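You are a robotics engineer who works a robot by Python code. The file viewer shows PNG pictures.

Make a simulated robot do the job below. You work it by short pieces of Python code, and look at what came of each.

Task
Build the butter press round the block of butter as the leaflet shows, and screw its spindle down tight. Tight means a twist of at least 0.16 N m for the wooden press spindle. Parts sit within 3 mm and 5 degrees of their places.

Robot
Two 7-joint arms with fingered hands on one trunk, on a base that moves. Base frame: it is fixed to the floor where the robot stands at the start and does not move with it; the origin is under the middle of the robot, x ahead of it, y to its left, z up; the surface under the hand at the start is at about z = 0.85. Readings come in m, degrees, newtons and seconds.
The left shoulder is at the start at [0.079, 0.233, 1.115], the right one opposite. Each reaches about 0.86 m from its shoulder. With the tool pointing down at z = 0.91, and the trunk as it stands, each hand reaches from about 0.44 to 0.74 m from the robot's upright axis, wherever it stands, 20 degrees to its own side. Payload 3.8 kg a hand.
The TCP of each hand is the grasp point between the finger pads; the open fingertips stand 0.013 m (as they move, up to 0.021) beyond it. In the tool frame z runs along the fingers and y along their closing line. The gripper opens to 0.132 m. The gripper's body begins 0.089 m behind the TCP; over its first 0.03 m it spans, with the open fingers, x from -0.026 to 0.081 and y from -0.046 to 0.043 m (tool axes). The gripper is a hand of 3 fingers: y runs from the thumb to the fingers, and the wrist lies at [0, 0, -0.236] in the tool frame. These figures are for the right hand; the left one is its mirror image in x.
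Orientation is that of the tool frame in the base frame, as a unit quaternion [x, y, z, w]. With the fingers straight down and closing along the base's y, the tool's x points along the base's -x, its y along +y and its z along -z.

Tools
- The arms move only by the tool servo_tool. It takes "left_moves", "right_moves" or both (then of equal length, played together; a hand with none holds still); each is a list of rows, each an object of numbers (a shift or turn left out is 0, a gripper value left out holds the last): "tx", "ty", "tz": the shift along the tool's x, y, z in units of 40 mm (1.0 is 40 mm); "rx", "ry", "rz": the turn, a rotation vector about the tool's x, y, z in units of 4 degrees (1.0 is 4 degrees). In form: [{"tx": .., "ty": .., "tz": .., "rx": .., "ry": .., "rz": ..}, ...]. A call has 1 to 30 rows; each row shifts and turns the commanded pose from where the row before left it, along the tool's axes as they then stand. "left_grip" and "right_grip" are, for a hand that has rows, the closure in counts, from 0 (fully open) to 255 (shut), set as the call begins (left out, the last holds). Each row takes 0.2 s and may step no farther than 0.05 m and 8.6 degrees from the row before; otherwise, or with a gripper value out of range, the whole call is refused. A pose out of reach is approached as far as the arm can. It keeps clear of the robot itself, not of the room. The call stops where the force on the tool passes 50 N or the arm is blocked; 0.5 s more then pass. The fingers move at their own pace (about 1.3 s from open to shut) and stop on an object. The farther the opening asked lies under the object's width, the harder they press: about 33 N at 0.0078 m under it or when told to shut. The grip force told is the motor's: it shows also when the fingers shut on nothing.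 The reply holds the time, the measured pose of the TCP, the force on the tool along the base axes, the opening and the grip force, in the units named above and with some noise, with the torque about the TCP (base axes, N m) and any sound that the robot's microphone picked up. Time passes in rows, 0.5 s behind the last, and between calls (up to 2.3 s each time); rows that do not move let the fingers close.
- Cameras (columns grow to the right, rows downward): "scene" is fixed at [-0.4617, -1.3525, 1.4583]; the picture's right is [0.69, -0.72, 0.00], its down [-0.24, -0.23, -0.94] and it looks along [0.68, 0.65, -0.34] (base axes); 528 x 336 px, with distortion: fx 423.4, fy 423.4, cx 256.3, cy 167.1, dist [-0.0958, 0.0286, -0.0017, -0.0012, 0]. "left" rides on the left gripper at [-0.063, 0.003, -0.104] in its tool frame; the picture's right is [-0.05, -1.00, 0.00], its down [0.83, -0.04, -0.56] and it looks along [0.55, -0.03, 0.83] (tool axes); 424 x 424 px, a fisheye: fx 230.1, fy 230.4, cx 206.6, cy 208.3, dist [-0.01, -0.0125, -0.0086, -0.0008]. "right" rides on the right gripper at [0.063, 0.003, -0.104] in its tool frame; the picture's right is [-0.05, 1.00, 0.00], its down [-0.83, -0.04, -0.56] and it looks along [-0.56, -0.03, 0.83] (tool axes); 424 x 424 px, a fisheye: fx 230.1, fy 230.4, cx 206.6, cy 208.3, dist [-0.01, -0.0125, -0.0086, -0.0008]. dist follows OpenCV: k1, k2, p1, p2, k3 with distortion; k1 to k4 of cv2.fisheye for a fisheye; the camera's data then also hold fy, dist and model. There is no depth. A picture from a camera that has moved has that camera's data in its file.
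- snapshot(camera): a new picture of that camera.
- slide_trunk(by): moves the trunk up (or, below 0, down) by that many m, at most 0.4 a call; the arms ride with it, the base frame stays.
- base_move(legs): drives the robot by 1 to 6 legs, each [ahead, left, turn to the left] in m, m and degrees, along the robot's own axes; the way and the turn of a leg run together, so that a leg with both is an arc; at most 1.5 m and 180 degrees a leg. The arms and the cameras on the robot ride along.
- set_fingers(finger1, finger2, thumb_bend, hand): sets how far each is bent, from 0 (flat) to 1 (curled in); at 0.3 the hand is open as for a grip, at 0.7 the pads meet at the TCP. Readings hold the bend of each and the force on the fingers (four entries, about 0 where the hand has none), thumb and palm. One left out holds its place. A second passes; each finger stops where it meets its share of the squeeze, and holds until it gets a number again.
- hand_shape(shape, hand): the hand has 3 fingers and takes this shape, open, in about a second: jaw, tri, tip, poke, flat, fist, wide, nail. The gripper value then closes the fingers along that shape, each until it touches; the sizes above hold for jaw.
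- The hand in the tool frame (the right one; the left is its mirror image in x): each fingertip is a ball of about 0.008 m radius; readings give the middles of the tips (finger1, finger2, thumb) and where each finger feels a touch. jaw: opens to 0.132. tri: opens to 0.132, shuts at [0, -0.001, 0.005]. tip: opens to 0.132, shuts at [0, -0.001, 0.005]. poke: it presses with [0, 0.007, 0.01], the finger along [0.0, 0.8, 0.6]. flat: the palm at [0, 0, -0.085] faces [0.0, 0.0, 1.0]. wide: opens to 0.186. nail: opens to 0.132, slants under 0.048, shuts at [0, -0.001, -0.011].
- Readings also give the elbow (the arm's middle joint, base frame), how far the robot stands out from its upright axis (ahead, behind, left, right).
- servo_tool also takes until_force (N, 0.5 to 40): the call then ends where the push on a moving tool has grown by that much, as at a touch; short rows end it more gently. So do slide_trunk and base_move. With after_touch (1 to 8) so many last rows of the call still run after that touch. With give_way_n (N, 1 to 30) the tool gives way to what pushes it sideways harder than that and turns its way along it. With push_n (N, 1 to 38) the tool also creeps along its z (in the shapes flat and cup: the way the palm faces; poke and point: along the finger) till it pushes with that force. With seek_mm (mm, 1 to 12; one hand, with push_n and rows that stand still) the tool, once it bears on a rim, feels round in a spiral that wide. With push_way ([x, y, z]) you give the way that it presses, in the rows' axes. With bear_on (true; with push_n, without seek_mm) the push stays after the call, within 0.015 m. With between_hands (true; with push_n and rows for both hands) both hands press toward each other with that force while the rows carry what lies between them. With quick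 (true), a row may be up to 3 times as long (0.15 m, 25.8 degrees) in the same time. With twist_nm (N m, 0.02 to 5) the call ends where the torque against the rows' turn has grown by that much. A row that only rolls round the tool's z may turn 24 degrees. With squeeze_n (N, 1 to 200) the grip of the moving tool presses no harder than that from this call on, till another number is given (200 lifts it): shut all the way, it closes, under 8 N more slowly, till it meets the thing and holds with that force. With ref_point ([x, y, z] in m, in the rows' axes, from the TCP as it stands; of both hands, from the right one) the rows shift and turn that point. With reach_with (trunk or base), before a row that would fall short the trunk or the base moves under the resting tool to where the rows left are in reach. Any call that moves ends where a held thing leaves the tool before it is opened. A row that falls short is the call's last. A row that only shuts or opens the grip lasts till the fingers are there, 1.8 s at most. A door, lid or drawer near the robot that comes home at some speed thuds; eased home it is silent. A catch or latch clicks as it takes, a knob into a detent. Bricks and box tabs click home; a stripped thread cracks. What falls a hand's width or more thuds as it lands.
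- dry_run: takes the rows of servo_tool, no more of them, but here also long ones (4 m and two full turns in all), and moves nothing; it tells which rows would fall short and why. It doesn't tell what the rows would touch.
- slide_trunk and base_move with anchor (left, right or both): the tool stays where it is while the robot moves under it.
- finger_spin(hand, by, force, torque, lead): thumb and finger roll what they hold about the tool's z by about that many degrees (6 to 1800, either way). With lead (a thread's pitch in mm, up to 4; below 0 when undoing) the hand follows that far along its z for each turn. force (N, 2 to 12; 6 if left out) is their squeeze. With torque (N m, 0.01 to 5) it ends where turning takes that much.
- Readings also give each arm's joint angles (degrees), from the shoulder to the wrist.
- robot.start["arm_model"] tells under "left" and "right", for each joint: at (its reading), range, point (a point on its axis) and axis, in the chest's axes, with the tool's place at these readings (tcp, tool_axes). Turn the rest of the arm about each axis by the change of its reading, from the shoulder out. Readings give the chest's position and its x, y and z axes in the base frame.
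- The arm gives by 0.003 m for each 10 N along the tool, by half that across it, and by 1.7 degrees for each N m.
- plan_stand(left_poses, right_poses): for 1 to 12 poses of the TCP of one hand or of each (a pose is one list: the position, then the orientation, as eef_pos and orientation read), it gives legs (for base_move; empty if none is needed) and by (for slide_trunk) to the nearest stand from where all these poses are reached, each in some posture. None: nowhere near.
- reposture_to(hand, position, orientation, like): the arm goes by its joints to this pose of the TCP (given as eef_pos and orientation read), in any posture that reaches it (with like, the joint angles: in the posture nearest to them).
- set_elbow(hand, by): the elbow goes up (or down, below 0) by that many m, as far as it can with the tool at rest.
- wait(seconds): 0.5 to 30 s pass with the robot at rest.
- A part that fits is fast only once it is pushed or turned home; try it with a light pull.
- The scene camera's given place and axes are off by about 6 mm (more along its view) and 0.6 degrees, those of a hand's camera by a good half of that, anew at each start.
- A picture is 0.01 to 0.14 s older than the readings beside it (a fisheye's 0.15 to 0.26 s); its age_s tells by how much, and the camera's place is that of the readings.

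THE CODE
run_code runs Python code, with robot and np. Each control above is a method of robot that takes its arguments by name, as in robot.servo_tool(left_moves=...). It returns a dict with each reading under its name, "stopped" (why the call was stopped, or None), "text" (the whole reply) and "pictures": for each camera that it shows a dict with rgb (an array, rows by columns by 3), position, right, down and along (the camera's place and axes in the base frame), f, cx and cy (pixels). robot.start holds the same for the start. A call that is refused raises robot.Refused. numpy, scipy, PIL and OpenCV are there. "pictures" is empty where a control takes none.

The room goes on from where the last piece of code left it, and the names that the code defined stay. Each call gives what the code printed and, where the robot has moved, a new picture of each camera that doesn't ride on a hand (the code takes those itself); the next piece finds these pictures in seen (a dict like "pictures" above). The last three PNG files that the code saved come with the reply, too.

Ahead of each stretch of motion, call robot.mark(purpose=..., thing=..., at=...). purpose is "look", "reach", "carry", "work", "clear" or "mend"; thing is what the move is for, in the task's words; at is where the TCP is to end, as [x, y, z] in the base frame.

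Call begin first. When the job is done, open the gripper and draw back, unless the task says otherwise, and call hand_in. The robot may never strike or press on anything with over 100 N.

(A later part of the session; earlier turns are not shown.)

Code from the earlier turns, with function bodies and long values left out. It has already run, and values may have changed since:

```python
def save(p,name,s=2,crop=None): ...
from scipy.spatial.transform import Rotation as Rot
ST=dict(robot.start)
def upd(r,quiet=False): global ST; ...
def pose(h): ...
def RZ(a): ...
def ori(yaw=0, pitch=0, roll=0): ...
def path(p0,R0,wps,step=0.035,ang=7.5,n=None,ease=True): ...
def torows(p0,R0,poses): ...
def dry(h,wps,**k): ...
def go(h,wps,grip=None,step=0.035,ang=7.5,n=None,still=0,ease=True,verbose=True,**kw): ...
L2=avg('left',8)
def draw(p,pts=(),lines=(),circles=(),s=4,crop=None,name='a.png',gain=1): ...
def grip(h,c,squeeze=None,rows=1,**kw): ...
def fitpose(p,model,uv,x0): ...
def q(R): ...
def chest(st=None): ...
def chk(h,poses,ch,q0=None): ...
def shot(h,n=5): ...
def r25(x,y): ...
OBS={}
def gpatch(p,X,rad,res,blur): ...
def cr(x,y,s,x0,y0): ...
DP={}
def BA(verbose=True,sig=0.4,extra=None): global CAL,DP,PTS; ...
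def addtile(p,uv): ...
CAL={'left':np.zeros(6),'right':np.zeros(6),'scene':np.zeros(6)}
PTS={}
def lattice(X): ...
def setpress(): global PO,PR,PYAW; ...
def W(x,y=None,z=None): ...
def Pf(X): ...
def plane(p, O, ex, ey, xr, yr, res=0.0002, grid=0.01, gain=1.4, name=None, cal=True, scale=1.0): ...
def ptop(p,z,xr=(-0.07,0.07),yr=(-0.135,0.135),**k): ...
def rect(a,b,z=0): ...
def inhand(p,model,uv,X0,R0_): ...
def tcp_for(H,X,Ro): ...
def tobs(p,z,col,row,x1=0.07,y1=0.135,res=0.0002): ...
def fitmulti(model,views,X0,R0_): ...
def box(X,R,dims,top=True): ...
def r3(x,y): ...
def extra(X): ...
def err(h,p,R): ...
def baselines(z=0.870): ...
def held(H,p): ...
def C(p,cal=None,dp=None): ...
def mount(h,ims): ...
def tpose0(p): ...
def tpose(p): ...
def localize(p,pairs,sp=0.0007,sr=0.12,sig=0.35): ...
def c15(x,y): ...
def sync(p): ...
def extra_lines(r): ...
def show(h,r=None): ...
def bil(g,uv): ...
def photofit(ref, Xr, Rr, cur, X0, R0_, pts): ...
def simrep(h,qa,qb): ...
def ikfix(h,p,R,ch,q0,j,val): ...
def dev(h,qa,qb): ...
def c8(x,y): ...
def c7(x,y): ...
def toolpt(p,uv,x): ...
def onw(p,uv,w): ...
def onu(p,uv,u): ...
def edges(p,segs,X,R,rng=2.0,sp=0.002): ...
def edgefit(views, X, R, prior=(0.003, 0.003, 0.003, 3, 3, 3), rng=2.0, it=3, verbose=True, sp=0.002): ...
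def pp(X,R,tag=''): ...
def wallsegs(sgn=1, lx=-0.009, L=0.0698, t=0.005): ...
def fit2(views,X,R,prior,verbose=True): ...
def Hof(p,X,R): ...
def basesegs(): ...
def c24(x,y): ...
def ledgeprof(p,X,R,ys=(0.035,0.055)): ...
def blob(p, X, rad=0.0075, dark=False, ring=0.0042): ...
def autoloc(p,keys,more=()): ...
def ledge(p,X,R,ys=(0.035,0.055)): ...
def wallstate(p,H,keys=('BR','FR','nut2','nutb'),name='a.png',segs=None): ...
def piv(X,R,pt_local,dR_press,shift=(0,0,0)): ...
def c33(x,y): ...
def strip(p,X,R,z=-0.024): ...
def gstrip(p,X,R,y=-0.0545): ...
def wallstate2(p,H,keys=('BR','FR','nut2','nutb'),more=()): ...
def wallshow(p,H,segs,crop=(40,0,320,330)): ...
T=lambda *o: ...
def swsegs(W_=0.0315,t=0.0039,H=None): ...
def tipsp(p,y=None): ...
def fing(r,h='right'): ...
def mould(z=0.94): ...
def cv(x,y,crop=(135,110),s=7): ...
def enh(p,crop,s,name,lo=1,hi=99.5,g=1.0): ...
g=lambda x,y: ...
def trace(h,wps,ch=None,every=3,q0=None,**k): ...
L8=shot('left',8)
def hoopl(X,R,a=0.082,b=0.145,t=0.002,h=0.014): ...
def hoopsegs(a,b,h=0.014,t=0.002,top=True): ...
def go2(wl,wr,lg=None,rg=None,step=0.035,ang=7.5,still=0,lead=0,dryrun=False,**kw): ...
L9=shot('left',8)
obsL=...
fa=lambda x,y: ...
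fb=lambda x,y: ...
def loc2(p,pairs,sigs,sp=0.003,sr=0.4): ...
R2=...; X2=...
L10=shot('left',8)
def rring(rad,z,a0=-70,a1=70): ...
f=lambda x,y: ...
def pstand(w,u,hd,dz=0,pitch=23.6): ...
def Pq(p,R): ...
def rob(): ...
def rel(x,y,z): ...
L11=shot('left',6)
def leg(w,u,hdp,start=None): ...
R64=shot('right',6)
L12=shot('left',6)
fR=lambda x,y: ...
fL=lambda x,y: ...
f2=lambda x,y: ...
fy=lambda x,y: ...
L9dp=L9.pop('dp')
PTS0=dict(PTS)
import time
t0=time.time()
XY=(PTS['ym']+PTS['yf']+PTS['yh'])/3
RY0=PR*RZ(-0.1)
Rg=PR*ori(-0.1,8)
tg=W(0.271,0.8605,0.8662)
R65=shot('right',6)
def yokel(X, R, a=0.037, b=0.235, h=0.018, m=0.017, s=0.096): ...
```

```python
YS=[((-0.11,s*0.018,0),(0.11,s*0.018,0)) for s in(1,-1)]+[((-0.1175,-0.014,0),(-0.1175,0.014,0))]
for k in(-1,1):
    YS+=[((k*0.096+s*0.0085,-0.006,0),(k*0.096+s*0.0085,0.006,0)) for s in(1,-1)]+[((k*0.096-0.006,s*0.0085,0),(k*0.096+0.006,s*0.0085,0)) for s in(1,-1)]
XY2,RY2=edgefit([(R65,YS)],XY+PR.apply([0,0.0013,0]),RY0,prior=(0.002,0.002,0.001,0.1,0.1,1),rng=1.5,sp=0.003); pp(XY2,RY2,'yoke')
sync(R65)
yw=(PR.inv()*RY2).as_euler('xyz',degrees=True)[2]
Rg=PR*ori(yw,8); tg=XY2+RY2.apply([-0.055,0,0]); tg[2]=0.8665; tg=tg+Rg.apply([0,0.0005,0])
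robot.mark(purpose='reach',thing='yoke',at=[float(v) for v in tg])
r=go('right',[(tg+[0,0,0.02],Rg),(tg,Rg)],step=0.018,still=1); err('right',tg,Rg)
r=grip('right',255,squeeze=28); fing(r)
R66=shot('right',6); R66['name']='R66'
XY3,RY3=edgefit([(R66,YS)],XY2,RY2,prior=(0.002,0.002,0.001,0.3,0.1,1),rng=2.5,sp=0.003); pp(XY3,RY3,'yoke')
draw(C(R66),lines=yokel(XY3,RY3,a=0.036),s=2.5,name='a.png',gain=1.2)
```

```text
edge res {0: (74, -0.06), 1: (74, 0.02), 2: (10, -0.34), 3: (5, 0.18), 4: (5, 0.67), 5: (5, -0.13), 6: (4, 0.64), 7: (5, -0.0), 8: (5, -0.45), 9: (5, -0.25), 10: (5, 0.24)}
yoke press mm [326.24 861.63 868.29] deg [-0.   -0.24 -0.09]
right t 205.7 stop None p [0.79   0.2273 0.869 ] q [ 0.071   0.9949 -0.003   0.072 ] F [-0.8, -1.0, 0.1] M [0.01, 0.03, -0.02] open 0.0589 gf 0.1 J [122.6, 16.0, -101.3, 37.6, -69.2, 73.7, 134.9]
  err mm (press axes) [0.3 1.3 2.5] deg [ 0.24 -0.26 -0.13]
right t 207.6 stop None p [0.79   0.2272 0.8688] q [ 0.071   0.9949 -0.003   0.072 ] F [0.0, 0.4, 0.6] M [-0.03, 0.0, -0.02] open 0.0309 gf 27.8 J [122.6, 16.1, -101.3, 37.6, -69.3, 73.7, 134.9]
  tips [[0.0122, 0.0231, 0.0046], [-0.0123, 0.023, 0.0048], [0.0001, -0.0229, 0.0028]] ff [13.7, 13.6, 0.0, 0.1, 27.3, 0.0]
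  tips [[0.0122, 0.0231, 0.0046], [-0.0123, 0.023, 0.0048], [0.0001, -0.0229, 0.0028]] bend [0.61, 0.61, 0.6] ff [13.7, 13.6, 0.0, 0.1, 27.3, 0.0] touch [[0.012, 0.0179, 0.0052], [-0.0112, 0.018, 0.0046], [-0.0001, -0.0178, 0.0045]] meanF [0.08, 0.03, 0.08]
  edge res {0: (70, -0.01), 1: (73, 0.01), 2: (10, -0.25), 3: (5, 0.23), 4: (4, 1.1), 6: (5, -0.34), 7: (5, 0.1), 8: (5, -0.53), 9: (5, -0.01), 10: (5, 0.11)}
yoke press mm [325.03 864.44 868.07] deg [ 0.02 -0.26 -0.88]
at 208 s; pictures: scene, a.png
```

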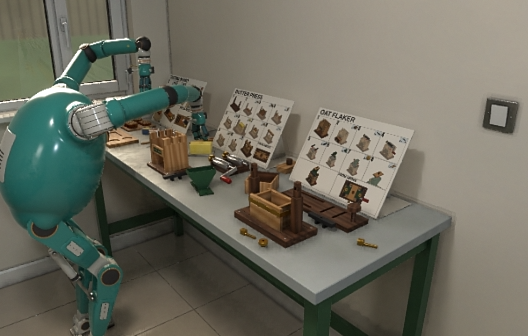

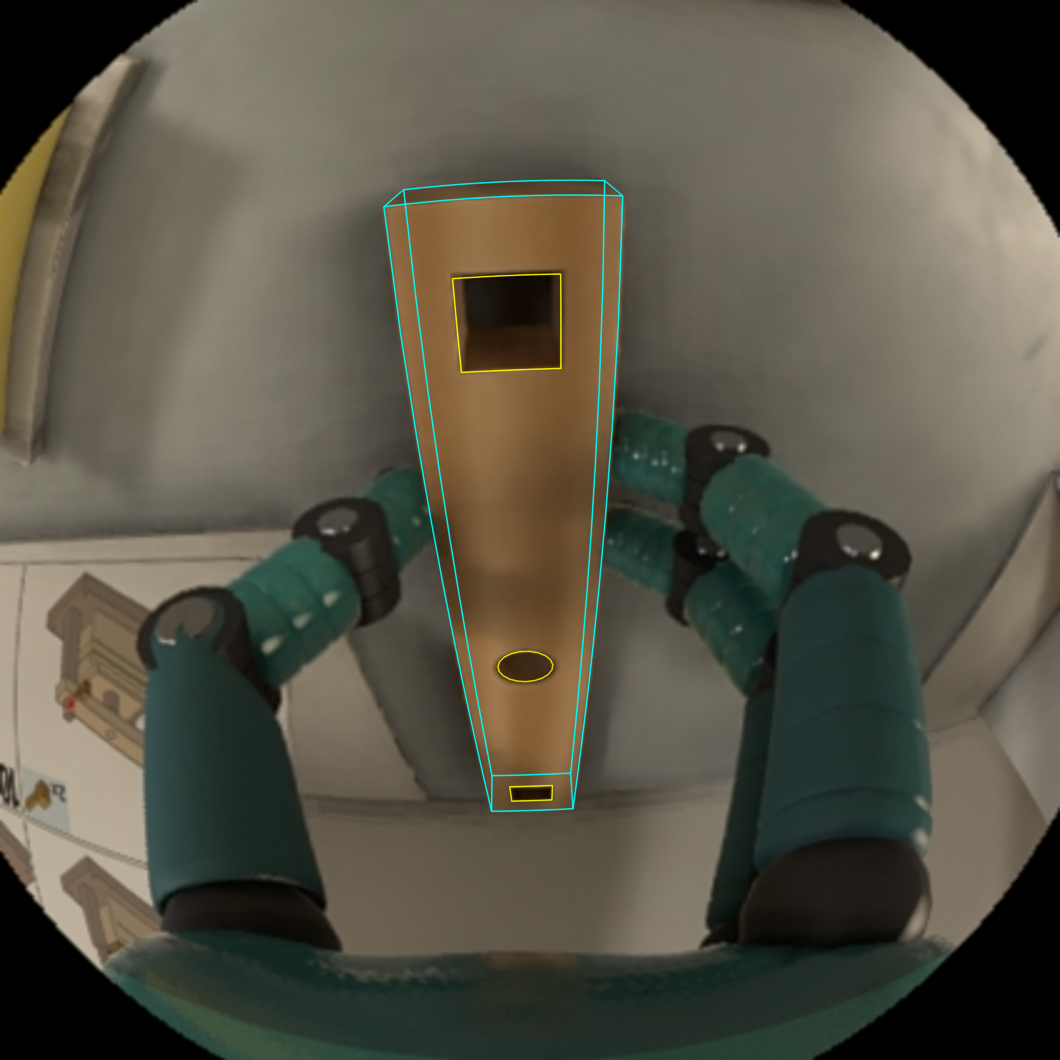

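```python
print(np.round([t[2] for t in tipsp(R66)],4),tpose(R66)[0])
p0,R0=pose('right')
r=go('right',[(p0+[0,0,-0.0028],R0)],grip=255,n=2,still=1,ease=False,squeeze_n=2); fing(r)
r=grip('right',255,squeeze=28,rows=2); fing(r)
R67=shot('right',6); R67['name']='R67'
print(np.round([t[2] for t in tipsp(R67)],4),tpose(R67)[0])
XY3,RY3=edgefit([(R67,YS)],XY3,RY3,prior=(0.002,0.002,0.001,0.3,0.1,1),rng=2.5,sp=0.003); pp(XY3,RY3,'yoke')
HY=Hof(R67,XY3,RY3); print(HY[0])
```

```text
[0.8612 0.8644 0.8644] [0.7887 0.229  0.8673]
right t 208.7 stop None p [0.7903 0.227  0.8664] q [ 0.071   0.9949 -0.002   0.072 ] F [-0.1, 1.6, 3.9] M [0.0, -0.01, -0.01] open 0.0324 gf 2.8 J [122.4, 16.2, -101.3, 37.8, -69.3, 73.4, 134.8]
  tips [[0.0117, 0.0246, 0.0047], [-0.0124, 0.0237, 0.0046], [-0.0007, -0.0252, 0.0051]] bend [0.6, 0.6, 0.6] ff [3.0, 3.0, 0.0, 0.0, 4.7, 0.1] touch [[0.0122, 0.0183, 0.0044], [-0.011, 0.0182, 0.0054], [0.0001, -0.018, 0.004]] meanF None
right t 209.2 stop None p [0.7904 0.2261 0.8667] q [ 0.071   0.9949 -0.002   0.072 ] F [-0.9, -0.4, 2.6] M [0.04, -0.02, 0.0] open 0.0315 gf 28.0 J [122.4, 16.2, -101.3, 37.7, -69.3, 73.4, 134.8]
  tips [[0.0117, 0.0246, 0.0047], [-0.0124, 0.0221, 0.0054], [-0.0005, -0.0229, 0.004]] ff [12.0, 12.0, 0.0, 0.0, 23.9, 0.1]
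  tips [[0.0117, 0.0246, 0.0047], [-0.0124, 0.0221, 0.0054], [-0.0005, -0.0229, 0.004]] bend [0.61, 0.61, 0.61] ff [12.0, 12.0, 0.0, 0.0, 23.9, 0.1] touch [[0.0121, 0.0178, 0.0054], [-0.0112, 0.018, 0.0049], [0.0006, -0.0173, 0.0039]] meanF [-0.57, 0.5, 3.95]
[0.8606 0.8633 0.8626] [0.7903 0.2269 0.8667]
  edge res {0: (74, -0.13), 1: (74, 0.07), 2: (9, 0.14), 5: (5, 0.52), 7: (5, -0.43), 8: (5, -0.79), 9: (5, -0.16), 10: (5, 0.23)}
yoke press mm [324.22 862.68 868.75] deg [-0.05 -0.4  -0.75]
[-0.0521 -0.0002  0.0055]
at 209 s; pictures: scene
```

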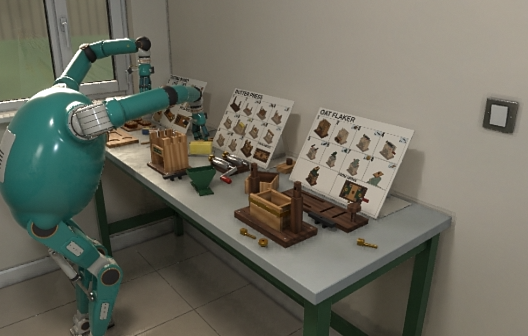

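```python
def both(wl,wr,dl=0,dr=0,lg=None,rg=None,still=0,step=0.035,ang=7.5,test=False,stepl=None,stepr=None,**kw):
    z={'tx':0.0}
    PL=[pose('left')]*dl+(path(*pose('left'),wl,step=stepl or step,ang=ang) if wl else []); PRr=[pose('right')]*dr+(path(*pose('right'),wr,step=stepr or step,ang=ang) if wr else [])
    n=max(len(PL),len(PRr))+still
    PL+= [PL[-1] if PL else pose('left')]*(n-len(PL)); PRr+=[PRr[-1] if PRr else pose('right')]*(n-len(PRr))
    a=torows(*pose('left'),PL); b=torows(*pose('right'),PRr)
    if test:
        for i in range(0,n,2): print(i,np.round(Pf(PL[i][0]),3),np.round(Pf(PRr[i][0]),3),'d %.2f'%np.linalg.norm((PL[i][0]-PRr[i][0])[:2]))
        print(n,robot.dry_run(left_moves=a[:30],right_moves=b[:30])['text']); return
    while a:
        args=dict(left_moves=a[:30],right_moves=b[:30]); a=a[30:]; b=b[30:]
        if lg is not None: args['left_grip']=int(lg)
        if rg is not None: args['right_grip']=int(rg)
        r=upd(robot.servo_tool(**args,**kw))
        if r['stopped']: break
    show('left',r);show('right',r); return r
XBu=np.mean([PTS[k] for k in ['bA','bB','bC','bD']],0); XBu[2]=0.899
RBu=PR*RZ(-39.1)   # x along the butter's length
Rlb=PR*ori(180-39.1); tlb=XBu+[0,0,-0.003]
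pr,Rr=pose('right'); hd=rob()[2]
wr=[(pr+[0,0,0.03],Rr),(pr+PR.apply([-0.03,0,0.11]),Rr),(W(0.16,0.83,1.07),Rr),(rel(0.51,-0.17,1.085),ori(hd+5,8)),(rel(0.49,-0.32,1.085),ori(hd+10,8))]
wl=[(W(0.14,0.87,1.07),Rlb),(tlb+[0,0,0.105]+PR.apply([-0.01,0.02,0]),Rlb),(tlb+[0,0,0.055],Rlb)]
both(wl,wr,dl=10,test=True,still=3)
```

```text
0 [0.079 1.035 1.092] [0.272 0.862 0.884] d 0.26
2 [0.079 1.035 1.092] [0.257 0.863 0.949] d 0.25
4 [0.079 1.035 1.092] [0.223 0.858 1.007] d 0.23
6 [0.079 1.035 1.092] [0.18  0.842 1.056] d 0.22
8 [0.079 1.035 1.092] [0.142 0.795 1.077] d 0.25
10 [0.085 1.019 1.091] [0.13  0.729 1.083] d 0.29
12 [0.11  0.956 1.086] [0.12  0.662 1.085] d 0.29
14 [0.132 0.892 1.075] [0.109 0.595 1.085] d 0.30
16 [0.153 0.83  1.056] [0.101 0.528 1.085] d 0.31
18 [0.169 0.773 1.022] [0.099 0.511 1.085] d 0.27
20 [0.184 0.737 0.967] [0.099 0.511 1.085] d 0.24
22 [0.187 0.733 0.951] [0.099 0.511 1.085] d 0.24
24 [0.187 0.733 0.951] [0.099 0.511 1.085] d 0.24
25 every row is in reach
left fingertips at the last pose, as now bent (base frame): [[0.637, 0.077, 0.946], [0.654, 0.06, 0.946], [0.732, 0.149, 0.947]]
right fingertips at the last pose, as now bent (base frame): [[0.559, -0.074, 1.077], [0.583, -0.074, 1.081], [0.573, -0.12, 1.08]]
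at 209 s; pictures: scene
```

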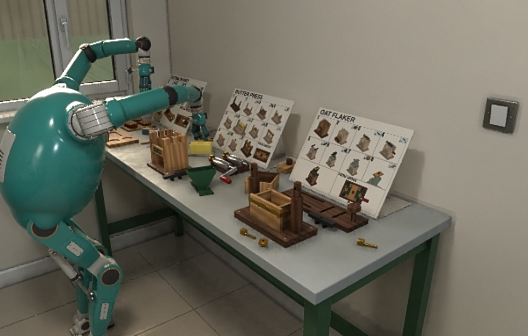

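```python
robot.mark(purpose='reach',thing='butter',at=[float(v) for v in tlb])
r=both(wl,wr,dl=10,lg=105,still=3)
print(r['right_touch'],r['right_finger forces'])
L13=shot('left',6); L13['name']='L13'; R68=shot('right',5); R68['name']='R68'
def butl(X,R): return [(l,(0,255,255)) for l in box(X,R,(0.0947,0.0513,0.046))]
draw(C(L13),lines=butl(XBu,RBu),s=2.5,name='a.png',gain=1.2)
X,Rw=held(HY,R68); draw(C(R68),lines=yokel(X,Rw,a=0.036),s=2,name='b.png',gain=1.2)
```

```text
left t 214.4 stop None p [0.686  0.1073 0.9497] q [ 0.9175 -0.3978 -0.003   0.002 ] F [1.0, -0.7, 0.3] M [-0.04, -0.03, 0.01] open 0.0773 gf 0.0 J [131.6, 14.3, -95.9, 43.0, -62.3, 86.5, 105.2]
right t 214.4 stop None p [ 0.5731 -0.0977  1.0836] q [-0.016   0.9976  0.      0.068 ] F [0.3, 0.1, -2.1] M [0.01, 0.03, 0.0] open 0.0316 gf 27.8 J [144.1, 90.4, -98.2, 101.8, -67.7, 92.8, 119.7]
[[0.0125, 0.0193, 0.0048], [-0.0112, 0.0182, 0.0049], [-0.0001, -0.018, 0.0041]] [13.5, 13.1, 0.1, 0.2, 26.6, 0.1]
at 214 s; pictures: scene, a.png, b.png
```

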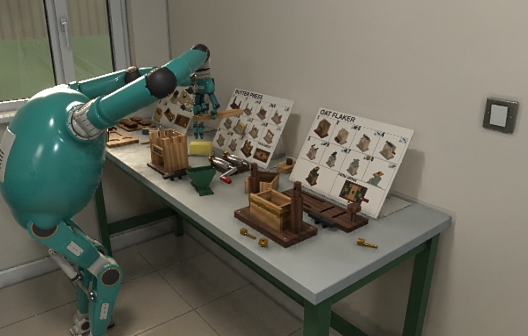

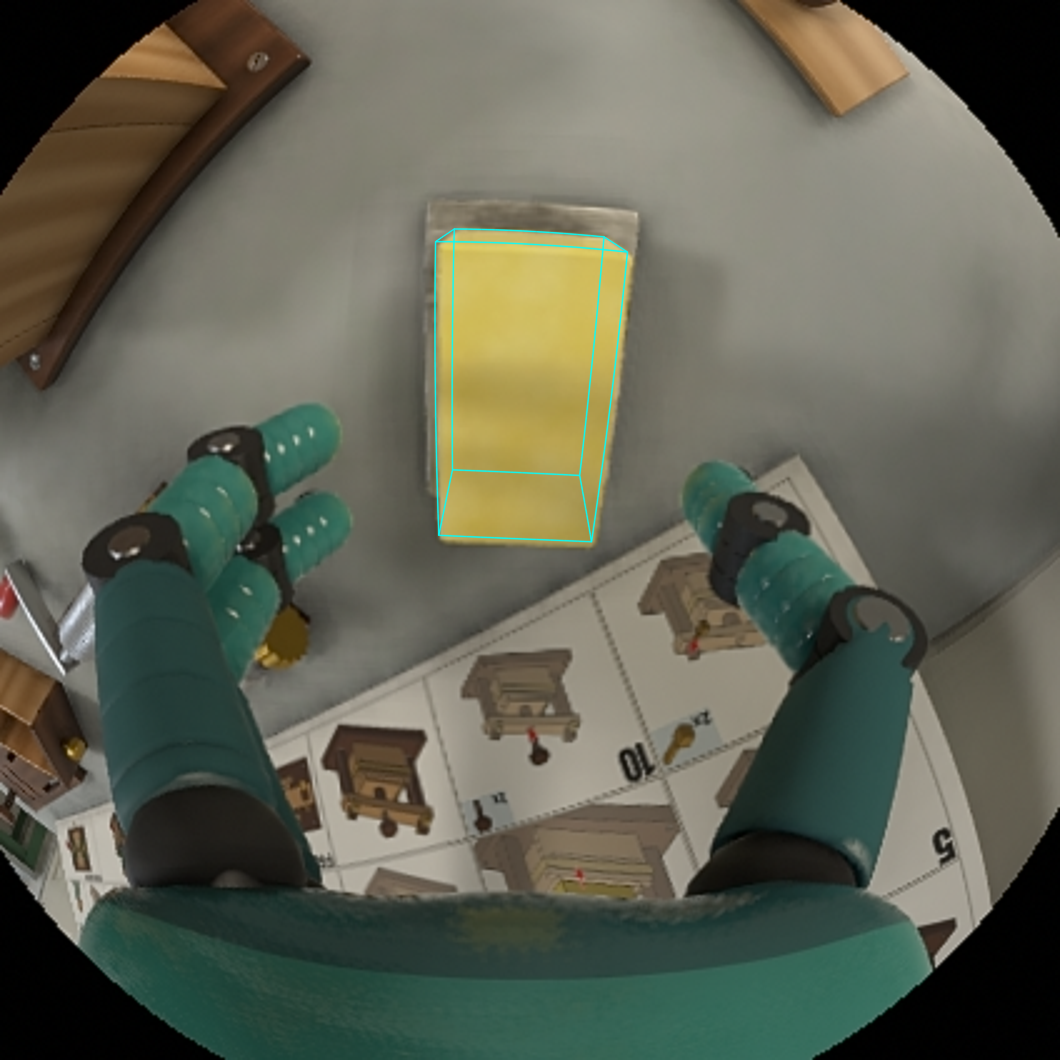

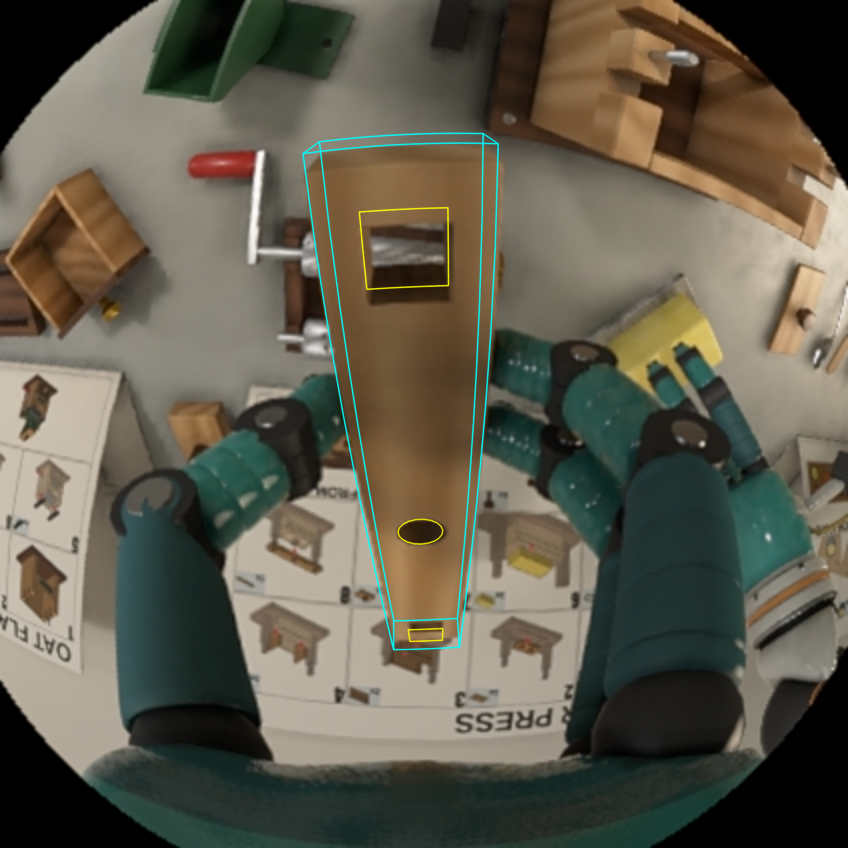

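```python
save(R68,'a.png',s=6,crop=(140,60,270,170)); enh(R68,(180,245,245,330),12,'b.png')
```

```text
at 214 s; pictures: a.png, b.png
```

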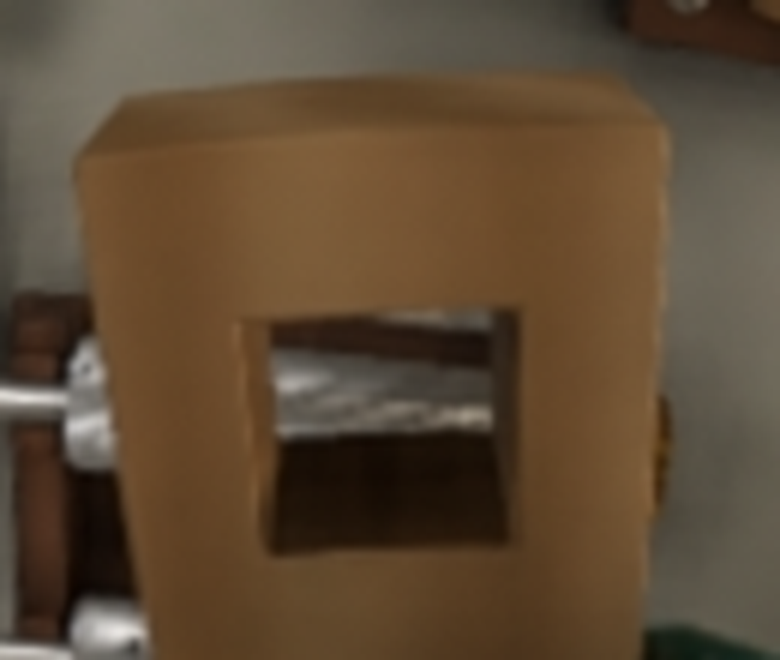

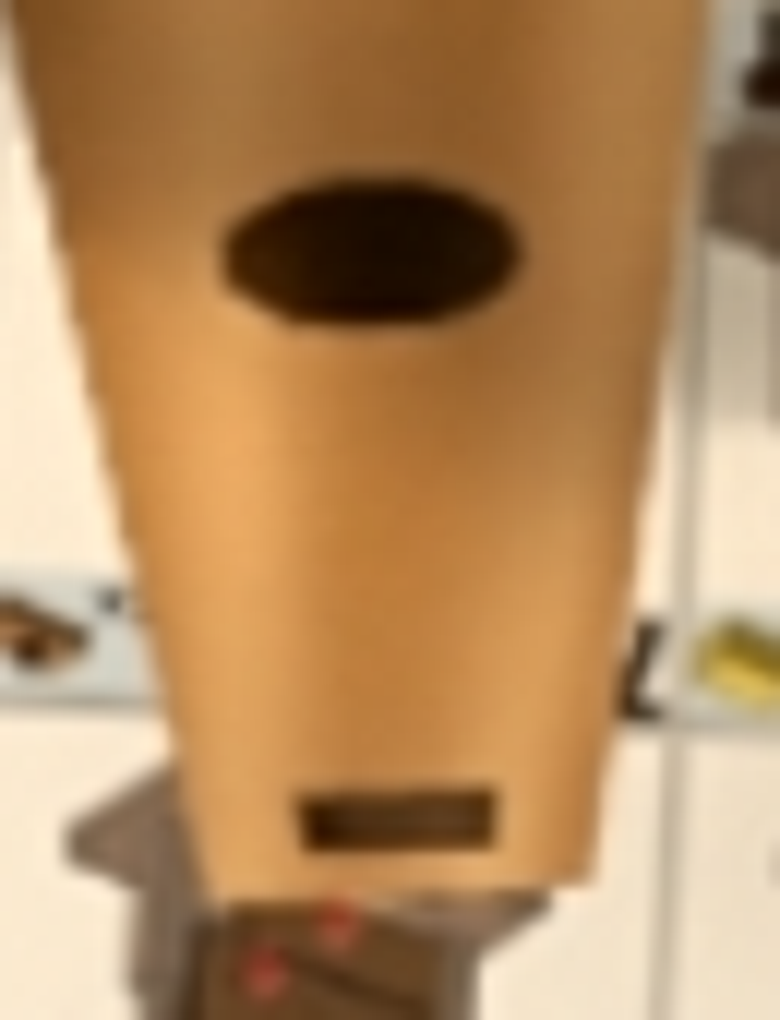

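```python
fa=lambda x,y: cr(x,y,6,140,60); fb=lambda x,y: cr(x,y,12,180,245)
# yoke frame x along +w at pick (far = +), y = +u (picture right)
m=0.0085
model=np.array([[-0.1175,-0.018,0],[-0.1175,0.018,0],[-0.096-m,-m,0],[-0.096-m,m,0],[-0.096+m,-m,0],[-0.096+m,m,0],[0,0,0],[0.096,0,0],[0.1175,-0.018,0],[0.1175,0.018,0]])
uv=[fa(75,157),fa(670,125),fa(238,322),fa(522,307),fa(262,557),fa(517,547),fb(370,251),fb(398,820),fb(213,903),fb(590,885)]
X,Rw=held(HY,R68)
x,res=fitpose(C(R68),model,uv,np.r_[X,Rw.as_rotvec()]); print(np.round(res,1))
Xn,Rn=x[:3],Rot.from_rotvec(x[3:]); HY2=Hof(R68,Xn,Rn)
print(np.round(HY[0]*1e3,1),np.round(HY2[0]*1e3,1),np.round((HY[1].inv()*HY2[1]).as_euler('xyz',degrees=True),2))
for t in np.array(ST['right_fingertips']): print('tip in yoke frame',np.round(HY2[1].inv().apply(t-HY2[0])*1e3,1),np.round(HY[1].inv().apply(t-HY[0])*1e3,1))
```

```text
[-0.8 -1.   0.2 -0.6  1.2  1.  -1.2  1.3  1.1 -0.3 -0.5 -0.5  0.   0.2
 -0.   0.  -0.4 -0.1  0.3 -0. ]
[-52.1  -0.2   5.5] [-54.5   0.1   7.6] [-0.46  2.46 -0.03]
tip in yoke frame [-65.9  24.   -8.6] [-63.5  24.4  -7.7]
tip in yoke frame [-42.   21.7  -5. ] [-39.5  22.1  -5.2]
tip in yoke frame [-53.6 -23.4  -6.5] [-51.1 -23.   -5.8]
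at 214 s; pictures: none, as the robot has not moved
```

```python
HY=HY2
BS=[((-0.042,s*0.02565,0),(0.042,s*0.02565,0)) for s in(1,-1)]+[((0.04735,-0.02,0),(0.04735,0.02,0))]+[((-0.04735,-0.02,-0.046),(-0.04735,0.02,-0.046))]
XB1,RB1=edgefit([(L13,BS)],XBu,RBu,prior=(0.002,0.002,0.001,0.1,0.1,1),rng=2.0,sp=0.003); pp(XB1,RB1,'butter'); pp(XBu,RBu,'was')
sync(L13)
yw=(PR.inv()*RB1).as_euler('xyz',degrees=True)[2]
Rlb=PR*ori(180+yw); tlb=XB1+[0,0,-0.0035]+Rlb.apply([0,0.0005,0])
robot.mark(purpose='reach',thing='butter',at=[float(v) for v in tlb])
r=go('left',[(tlb,Rlb)],step=0.018,still=2); err('left',tlb,Rlb)
r=grip('left',255,squeeze=10); print(r['left_touch'])
L14=shot('left',6); L14['name']='L14'
draw(C(L14),lines=butl(XB1,RB1),circles=[(t,0.008) for t in tipsp(L14)],s=2.5,name='a.png',gain=1.2)
print([t[2] for t in tipsp(L14)])
```

```text
edge res {0: (29, -0.0), 1: (29, -0.09), 2: (14, 0.01), 3: (14, -0.05)}
butter press mm [187.16 733.7  902.45] deg [ -0.    -0.02 -39.15]
was press mm [186.69 732.87 899.  ] deg [  0.    0.  -39.1]
left t 215.8 stop None p [0.6896 0.112  0.8996] q [ 0.9161 -0.401   0.004  -0.001 ] F [-0.1, 1.1, -0.5] M [0.04, -0.02, -0.02] open 0.0773 gf 0.0 J [127.6, 14.9, -97.8, 47.5, -64.9, 80.6, 106.9]
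  err mm (press axes) [1.1 2.2 0.7] deg [-0.01 -0.47 -0.21]
left t 217.7 stop None p [0.6897 0.1121 0.8992] q [ 0.9161 -0.401   0.004  -0.001 ] F [-0.4, 1.0, -0.9] M [0.01, 0.02, -0.02] open 0.0477 gf 10.1 J [127.5, 14.9, -97.8, 47.5, -64.9, 80.6, 106.8]
  tips [[-0.012, 0.0316, 0.0042], [0.0123, 0.0323, 0.0042], [-0.0006, -0.0334, 0.0048]] ff [4.5, 4.5, 0.0, 0.0, 9.0, 0.0]
[[-0.012, 0.0258, 0.005], [0.0114, 0.0252, 0.0048], [0.0006, -0.0264, 0.0037]]
[np.float64(0.8941598452984868), np.float64(0.8943000823147859), np.float64(0.893713955275274)]
at 218 s; pictures: scene, a.png
```

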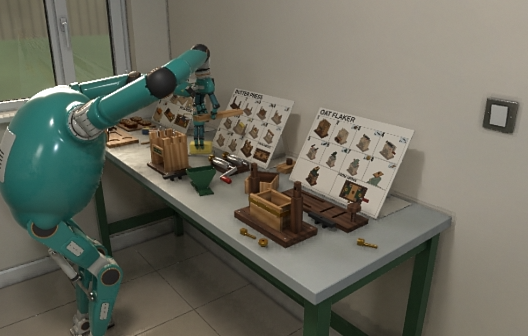

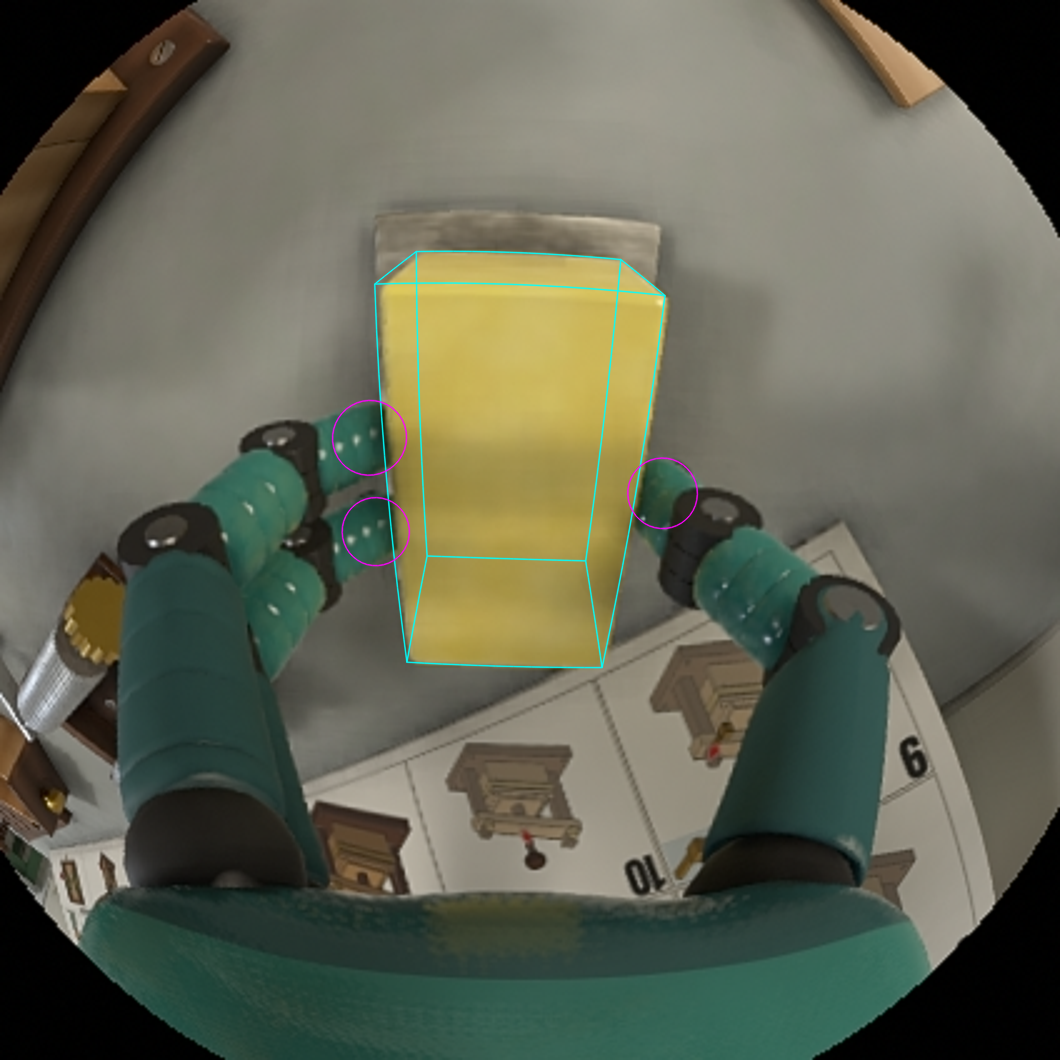

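```python
XB2_,RB2_=edgefit([(L14,BS)],XB1,RB1,prior=(0.002,0.002,0.001,0.3,0.3,1),rng=2.0,sp=0.003); pp(XB2_,RB2_,'butter'); HBu=Hof(L14,XB2_,RB2_); print(HBu[0])
pl,Rl=pose('left')
robot.mark(purpose='carry',thing='butter',at=[float(v) for v in W(0,0,0.956)])
r=go('left',[(pl+[0,0,0.022],Rl)],step=0.008,still=4); print(r['left_touch'],r['left_finger forces'],r['left_mean force'])
L15=shot('left',6); L15['name']='L15'
X,Rw=held(HBu,L15)
X2,R2=edgefit([(L15,BS)],X,Rw,prior=(0.002,0.002,0.002,1,1,1),rng=2.0,sp=0.003); print(Hof(L15,X2,R2)[0],(Rw.inv()*R2).as_euler('xyz',degrees=True))
draw(C(L15),lines=butl(X,Rw),s=2.5,name='a.png',gain=1.2)
```

```text
edge res {0: (28, -0.09), 1: (25, 0.13), 2: (14, -0.15), 3: (14, 0.09)}
butter press mm [187.81 734.21 901.98] deg [ -0.05  -0.19 -39.31]
[ 0.0009  0.0001 -0.0035]
left t 219.1 stop stopped in row 5 (left hand): the held thing left the tool; the commanded pose is now the measured one p [0.6883 0.1116 0.92  ] q [ 0.9161 -0.401   0.004  -0.001 ] F [0.3, -0.5, -0.5] M [-0.02, 0.02, 0.02] open 0.0287 gf 10.1 J [129.3, 15.3, -96.9, 46.9, -64.2, 82.6, 106.5]
  !! ['stopped in row 5 (left hand): the held thing left the tool; the commanded pose is now the measured one']
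Traceback (most recent call last):
  File "code157", line 4, in <module>
    r=go('left',[(pl+[0,0,0.022],Rl)],step=0.008,still=4); print(r['left_touch'],r['left_finger forces'],r['left_mean force'])
                                                                 ~^^^^^^^^^^^^^^
KeyError: 'left_touch'
at 219 s; pictures: scene
```

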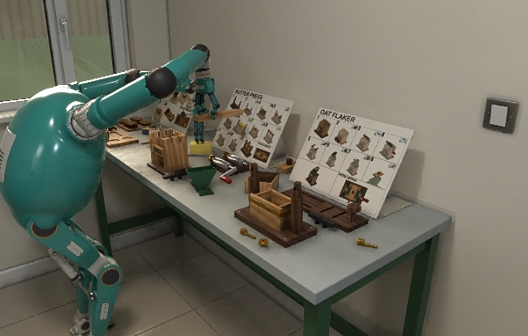

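```python
print(r['text'])
L15=shot('left',6); L15['name']='L15'
draw(C(L15),lines=butl(XB2_,RB2_),s=2.5,name='a.png',gain=1.2)
R69=shot('right',6); R69['name']='R69'; draw(C(R69),lines=butl(XB2_,RB2_),s=7,crop=(270,110,400,230),name='b.png',gain=1.2)
```

```text
time_s: 219.1
left_eef_pos: [0.6883, 0.1116, 0.92]
left_orientation: [0.916, -0.401, 0.004, -0.001]
left_ft_force: [0.3, -0.5, -0.5]
left_moment: [-0.02, 0.02, 0.02]
left_opening: 0.0287
left_grasp_force: 10.1
left_shape: jaw
left_bend: [0.64, 0.64, 0.62]
left_finger forces: [0.0, 0.0, 0.0, 0.0, 0.0, 0.1]
left_fingertips: [[-0.012, 0.0193, 0.0035], [0.012, 0.0189, 0.0042], [0.0002, -0.0173, 0.0014]]
left_joint angles: [129.3, 15.3, -96.9, 46.9, -64.2, 82.6, 106.5]
left_elbow: [0.5333, 0.3645, 1.1796]
right_eef_pos: [0.5731, -0.0976, 1.0835]
right_orientation: [-0.016, 0.998, 0.0, 0.068]
right_ft_force: [0.3, 0.2, -2.1]
right_moment: [-0.02, 0.07, 0.03]
right_opening: 0.0316
right_grasp_force: 27.8
right_shape: tip
right_bend: [0.61, 0.61, 0.61]
right_finger forces: [13.4, 13.1, 0.1, 0.0, 26.5, 0.0]
right_fingertips: [[0.0117, 0.0246, 0.0047], [-0.0124, 0.0221, 0.0054], [-0.0005, -0.0229, 0.004]]
right_touch: [[0.0126, 0.0189, 0.0047], [-0.0105, 0.0181, 0.0053], [-0.0002, -0.0183, 0.0038]]
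right_joint angles: [144.1, 90.4, -98.2, 101.8, -67.7, 92.8, 119.7]
right_elbow: [0.2786, -0.2283, 1.2596]
left joints allow a turn about the tool's z of: [280.0, -70.0]
trunk travel left (down, up): [-0.401, 0.081]
robot x, y, heading: [0.1325, 0.2902, -8.4]
stands out: [0.623, 0.28, 0.309, 0.566]
chest position: [0.1687, 0.2826, 1.1008]
chest axes: [[0.9057, -0.1332, -0.4024], [0.1455, 0.9894, 0.0], [0.3981, -0.0586, 0.9155]]
stopped in row 5 (left hand): the held thing left the tool; the commanded pose is now the measured one
at 220 s; pictures: a.png, b.png
```

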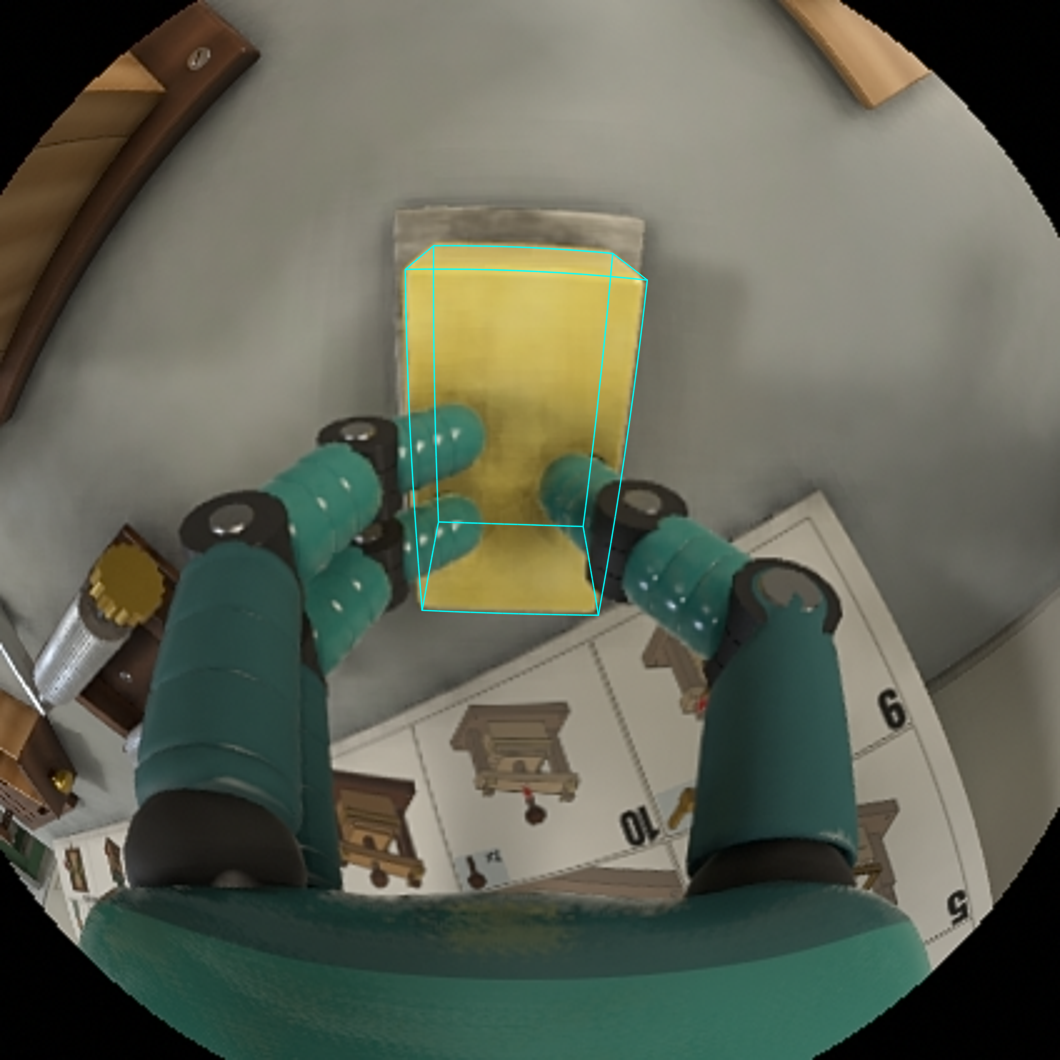

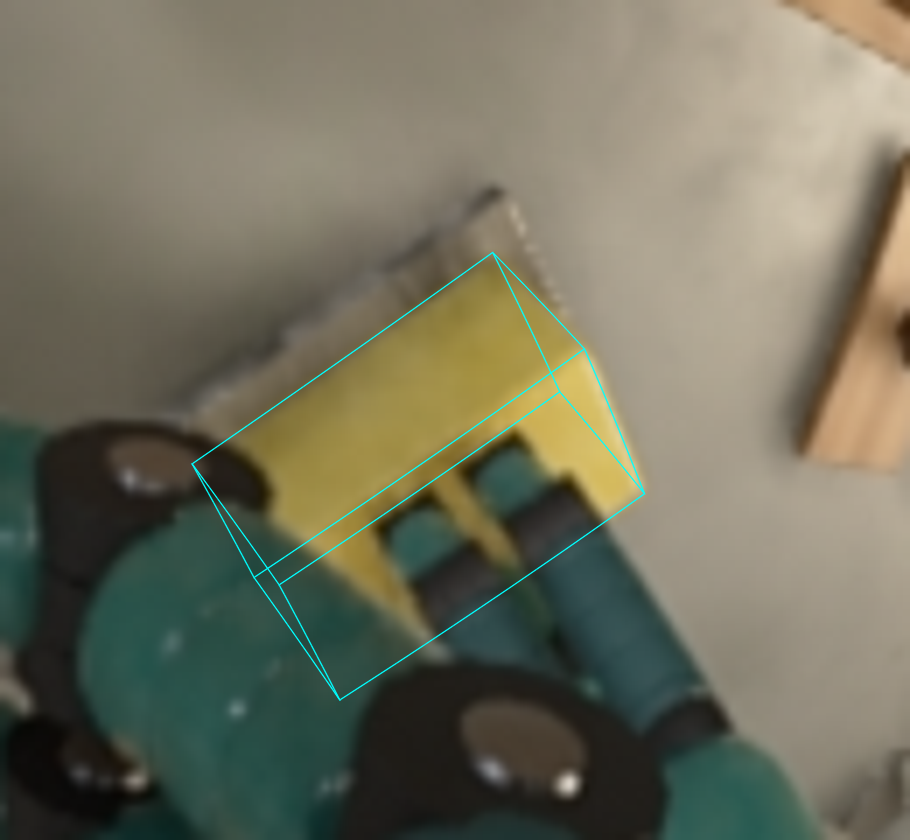

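```python
sync(L15)
pl,Rl=pose('left')
tlb=XB2_+[0,0,-0.016]+Rlb.apply([0,0.0005,0])
robot.mark(purpose='mend',thing='butter',at=[float(v) for v in tlb])
rows=[{'tx':0.0}]*3+torows(pl,Rl,path(pl,Rl,[(tlb,Rlb)],step=0.012))+[{'tx':0.0}]*2
r=upd(robot.servo_tool(left_moves=rows,left_grip=110,squeeze_n=26)); show('left',r); print(r['left_mean force'])
r=grip('left',255,squeeze=26); print(r['left_touch'])
r=upd(robot.wait(seconds=0.5)); print(r['left_mean force'],r['left_finger forces'])
L16=shot('left',6); L16['name']='L16'
XB2_,RB2_=edgefit([(L16,BS)],XB2_,RB2_,prior=(0.002,0.002,0.001,0.3,0.3,1),rng=2.0,sp=0.003); pp(XB2_,RB2_,'butter'); HBu=Hof(L16,XB2_,RB2_); print(HBu[0])
pl,Rl=pose('left')
r=go('left',[(pl+[0,0,0.007],Rl)],n=3,ease=False,still=5); print(r.get('left_touch'),r['left_finger forces'],r.get('left_mean force'))
L17=shot('left',6); L17['name']='L17'
X,Rw=held(HBu,L17)
X2,R2=edgefit([(L17,BS)],X,Rw,prior=(0.002,0.002,0.004,1,1,1),rng=3.0,sp=0.003); print(Hof(L17,X2,R2)[0],(Rw.inv()*R2).as_euler('xyz',degrees=True))
draw(C(L17),lines=butl(X,Rw),s=2.5,name='a.png',gain=1.2)
```

```text
left t 222.7 stop None p [0.6911 0.1101 0.8863] q [ 0.9161 -0.401   0.004  -0.001 ] F [0.1, -0.7, 0.2] M [0.03, -0.01, -0.05] open 0.0754 gf 0.0 J [126.4, 14.0, -97.9, 46.2, -65.5, 80.0, 106.4]
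[-0.13, -0.12, 0.18]
left t 224.6 stop None p [0.6917 0.1111 0.8852] q [ 0.9161 -0.401   0.003   0.    ] F [-0.5, 0.7, -1.4] M [0.0, 0.0, 0.02] open 0.0458 gf 26.6 J [126.4, 14.0, -97.9, 46.2, -65.5, 79.9, 106.3]
  tips [[-0.0122, 0.0313, 0.0051], [0.0121, 0.0312, 0.0049], [0.0, -0.032, 0.0048]] ff [12.2, 12.3, 0.0, 0.0, 24.6, 0.1]
[[-0.0118, 0.026, 0.0054], [0.0105, 0.0262, 0.005], [0.0, -0.0259, 0.0043]]
[0.35, 0.37, -0.21] [12.3, 12.3, 0.0, 0.0, 24.8, 0.0]
  edge res {0: (28, -0.08), 1: (29, 0.05), 2: (13, -0.23), 3: (14, 0.11)}
butter press mm [186.97 734.2  901.98] deg [ -0.24  -0.28 -39.26]
[-0.0016 -0.     -0.0156]
left t 226.8 stop None p [0.691  0.1107 0.8938] q [ 0.9161 -0.401   0.004  -0.001 ] F [-0.3, 0.5, -1.5] M [0.03, 0.01, 0.02] open 0.0458 gf 26.0 J [127.0, 14.2, -97.7, 46.5, -65.3, 80.5, 106.5]
[[-0.0131, 0.0262, 0.005], [0.011, 0.0262, 0.0051], [0.0, -0.0257, 0.0045]] [12.2, 12.3, 0.0, 0.0, 24.6, 0.0] [-0.1, 0.01, -2.23]
  edge res {0: (29, -0.07), 1: (28, 0.05), 2: (14, -0.18), 3: (14, 0.1)}
[-0.0016 -0.0001 -0.0156] [-0.4955  0.094  -0.0677]
at 227 s; pictures: scene, a.png
```

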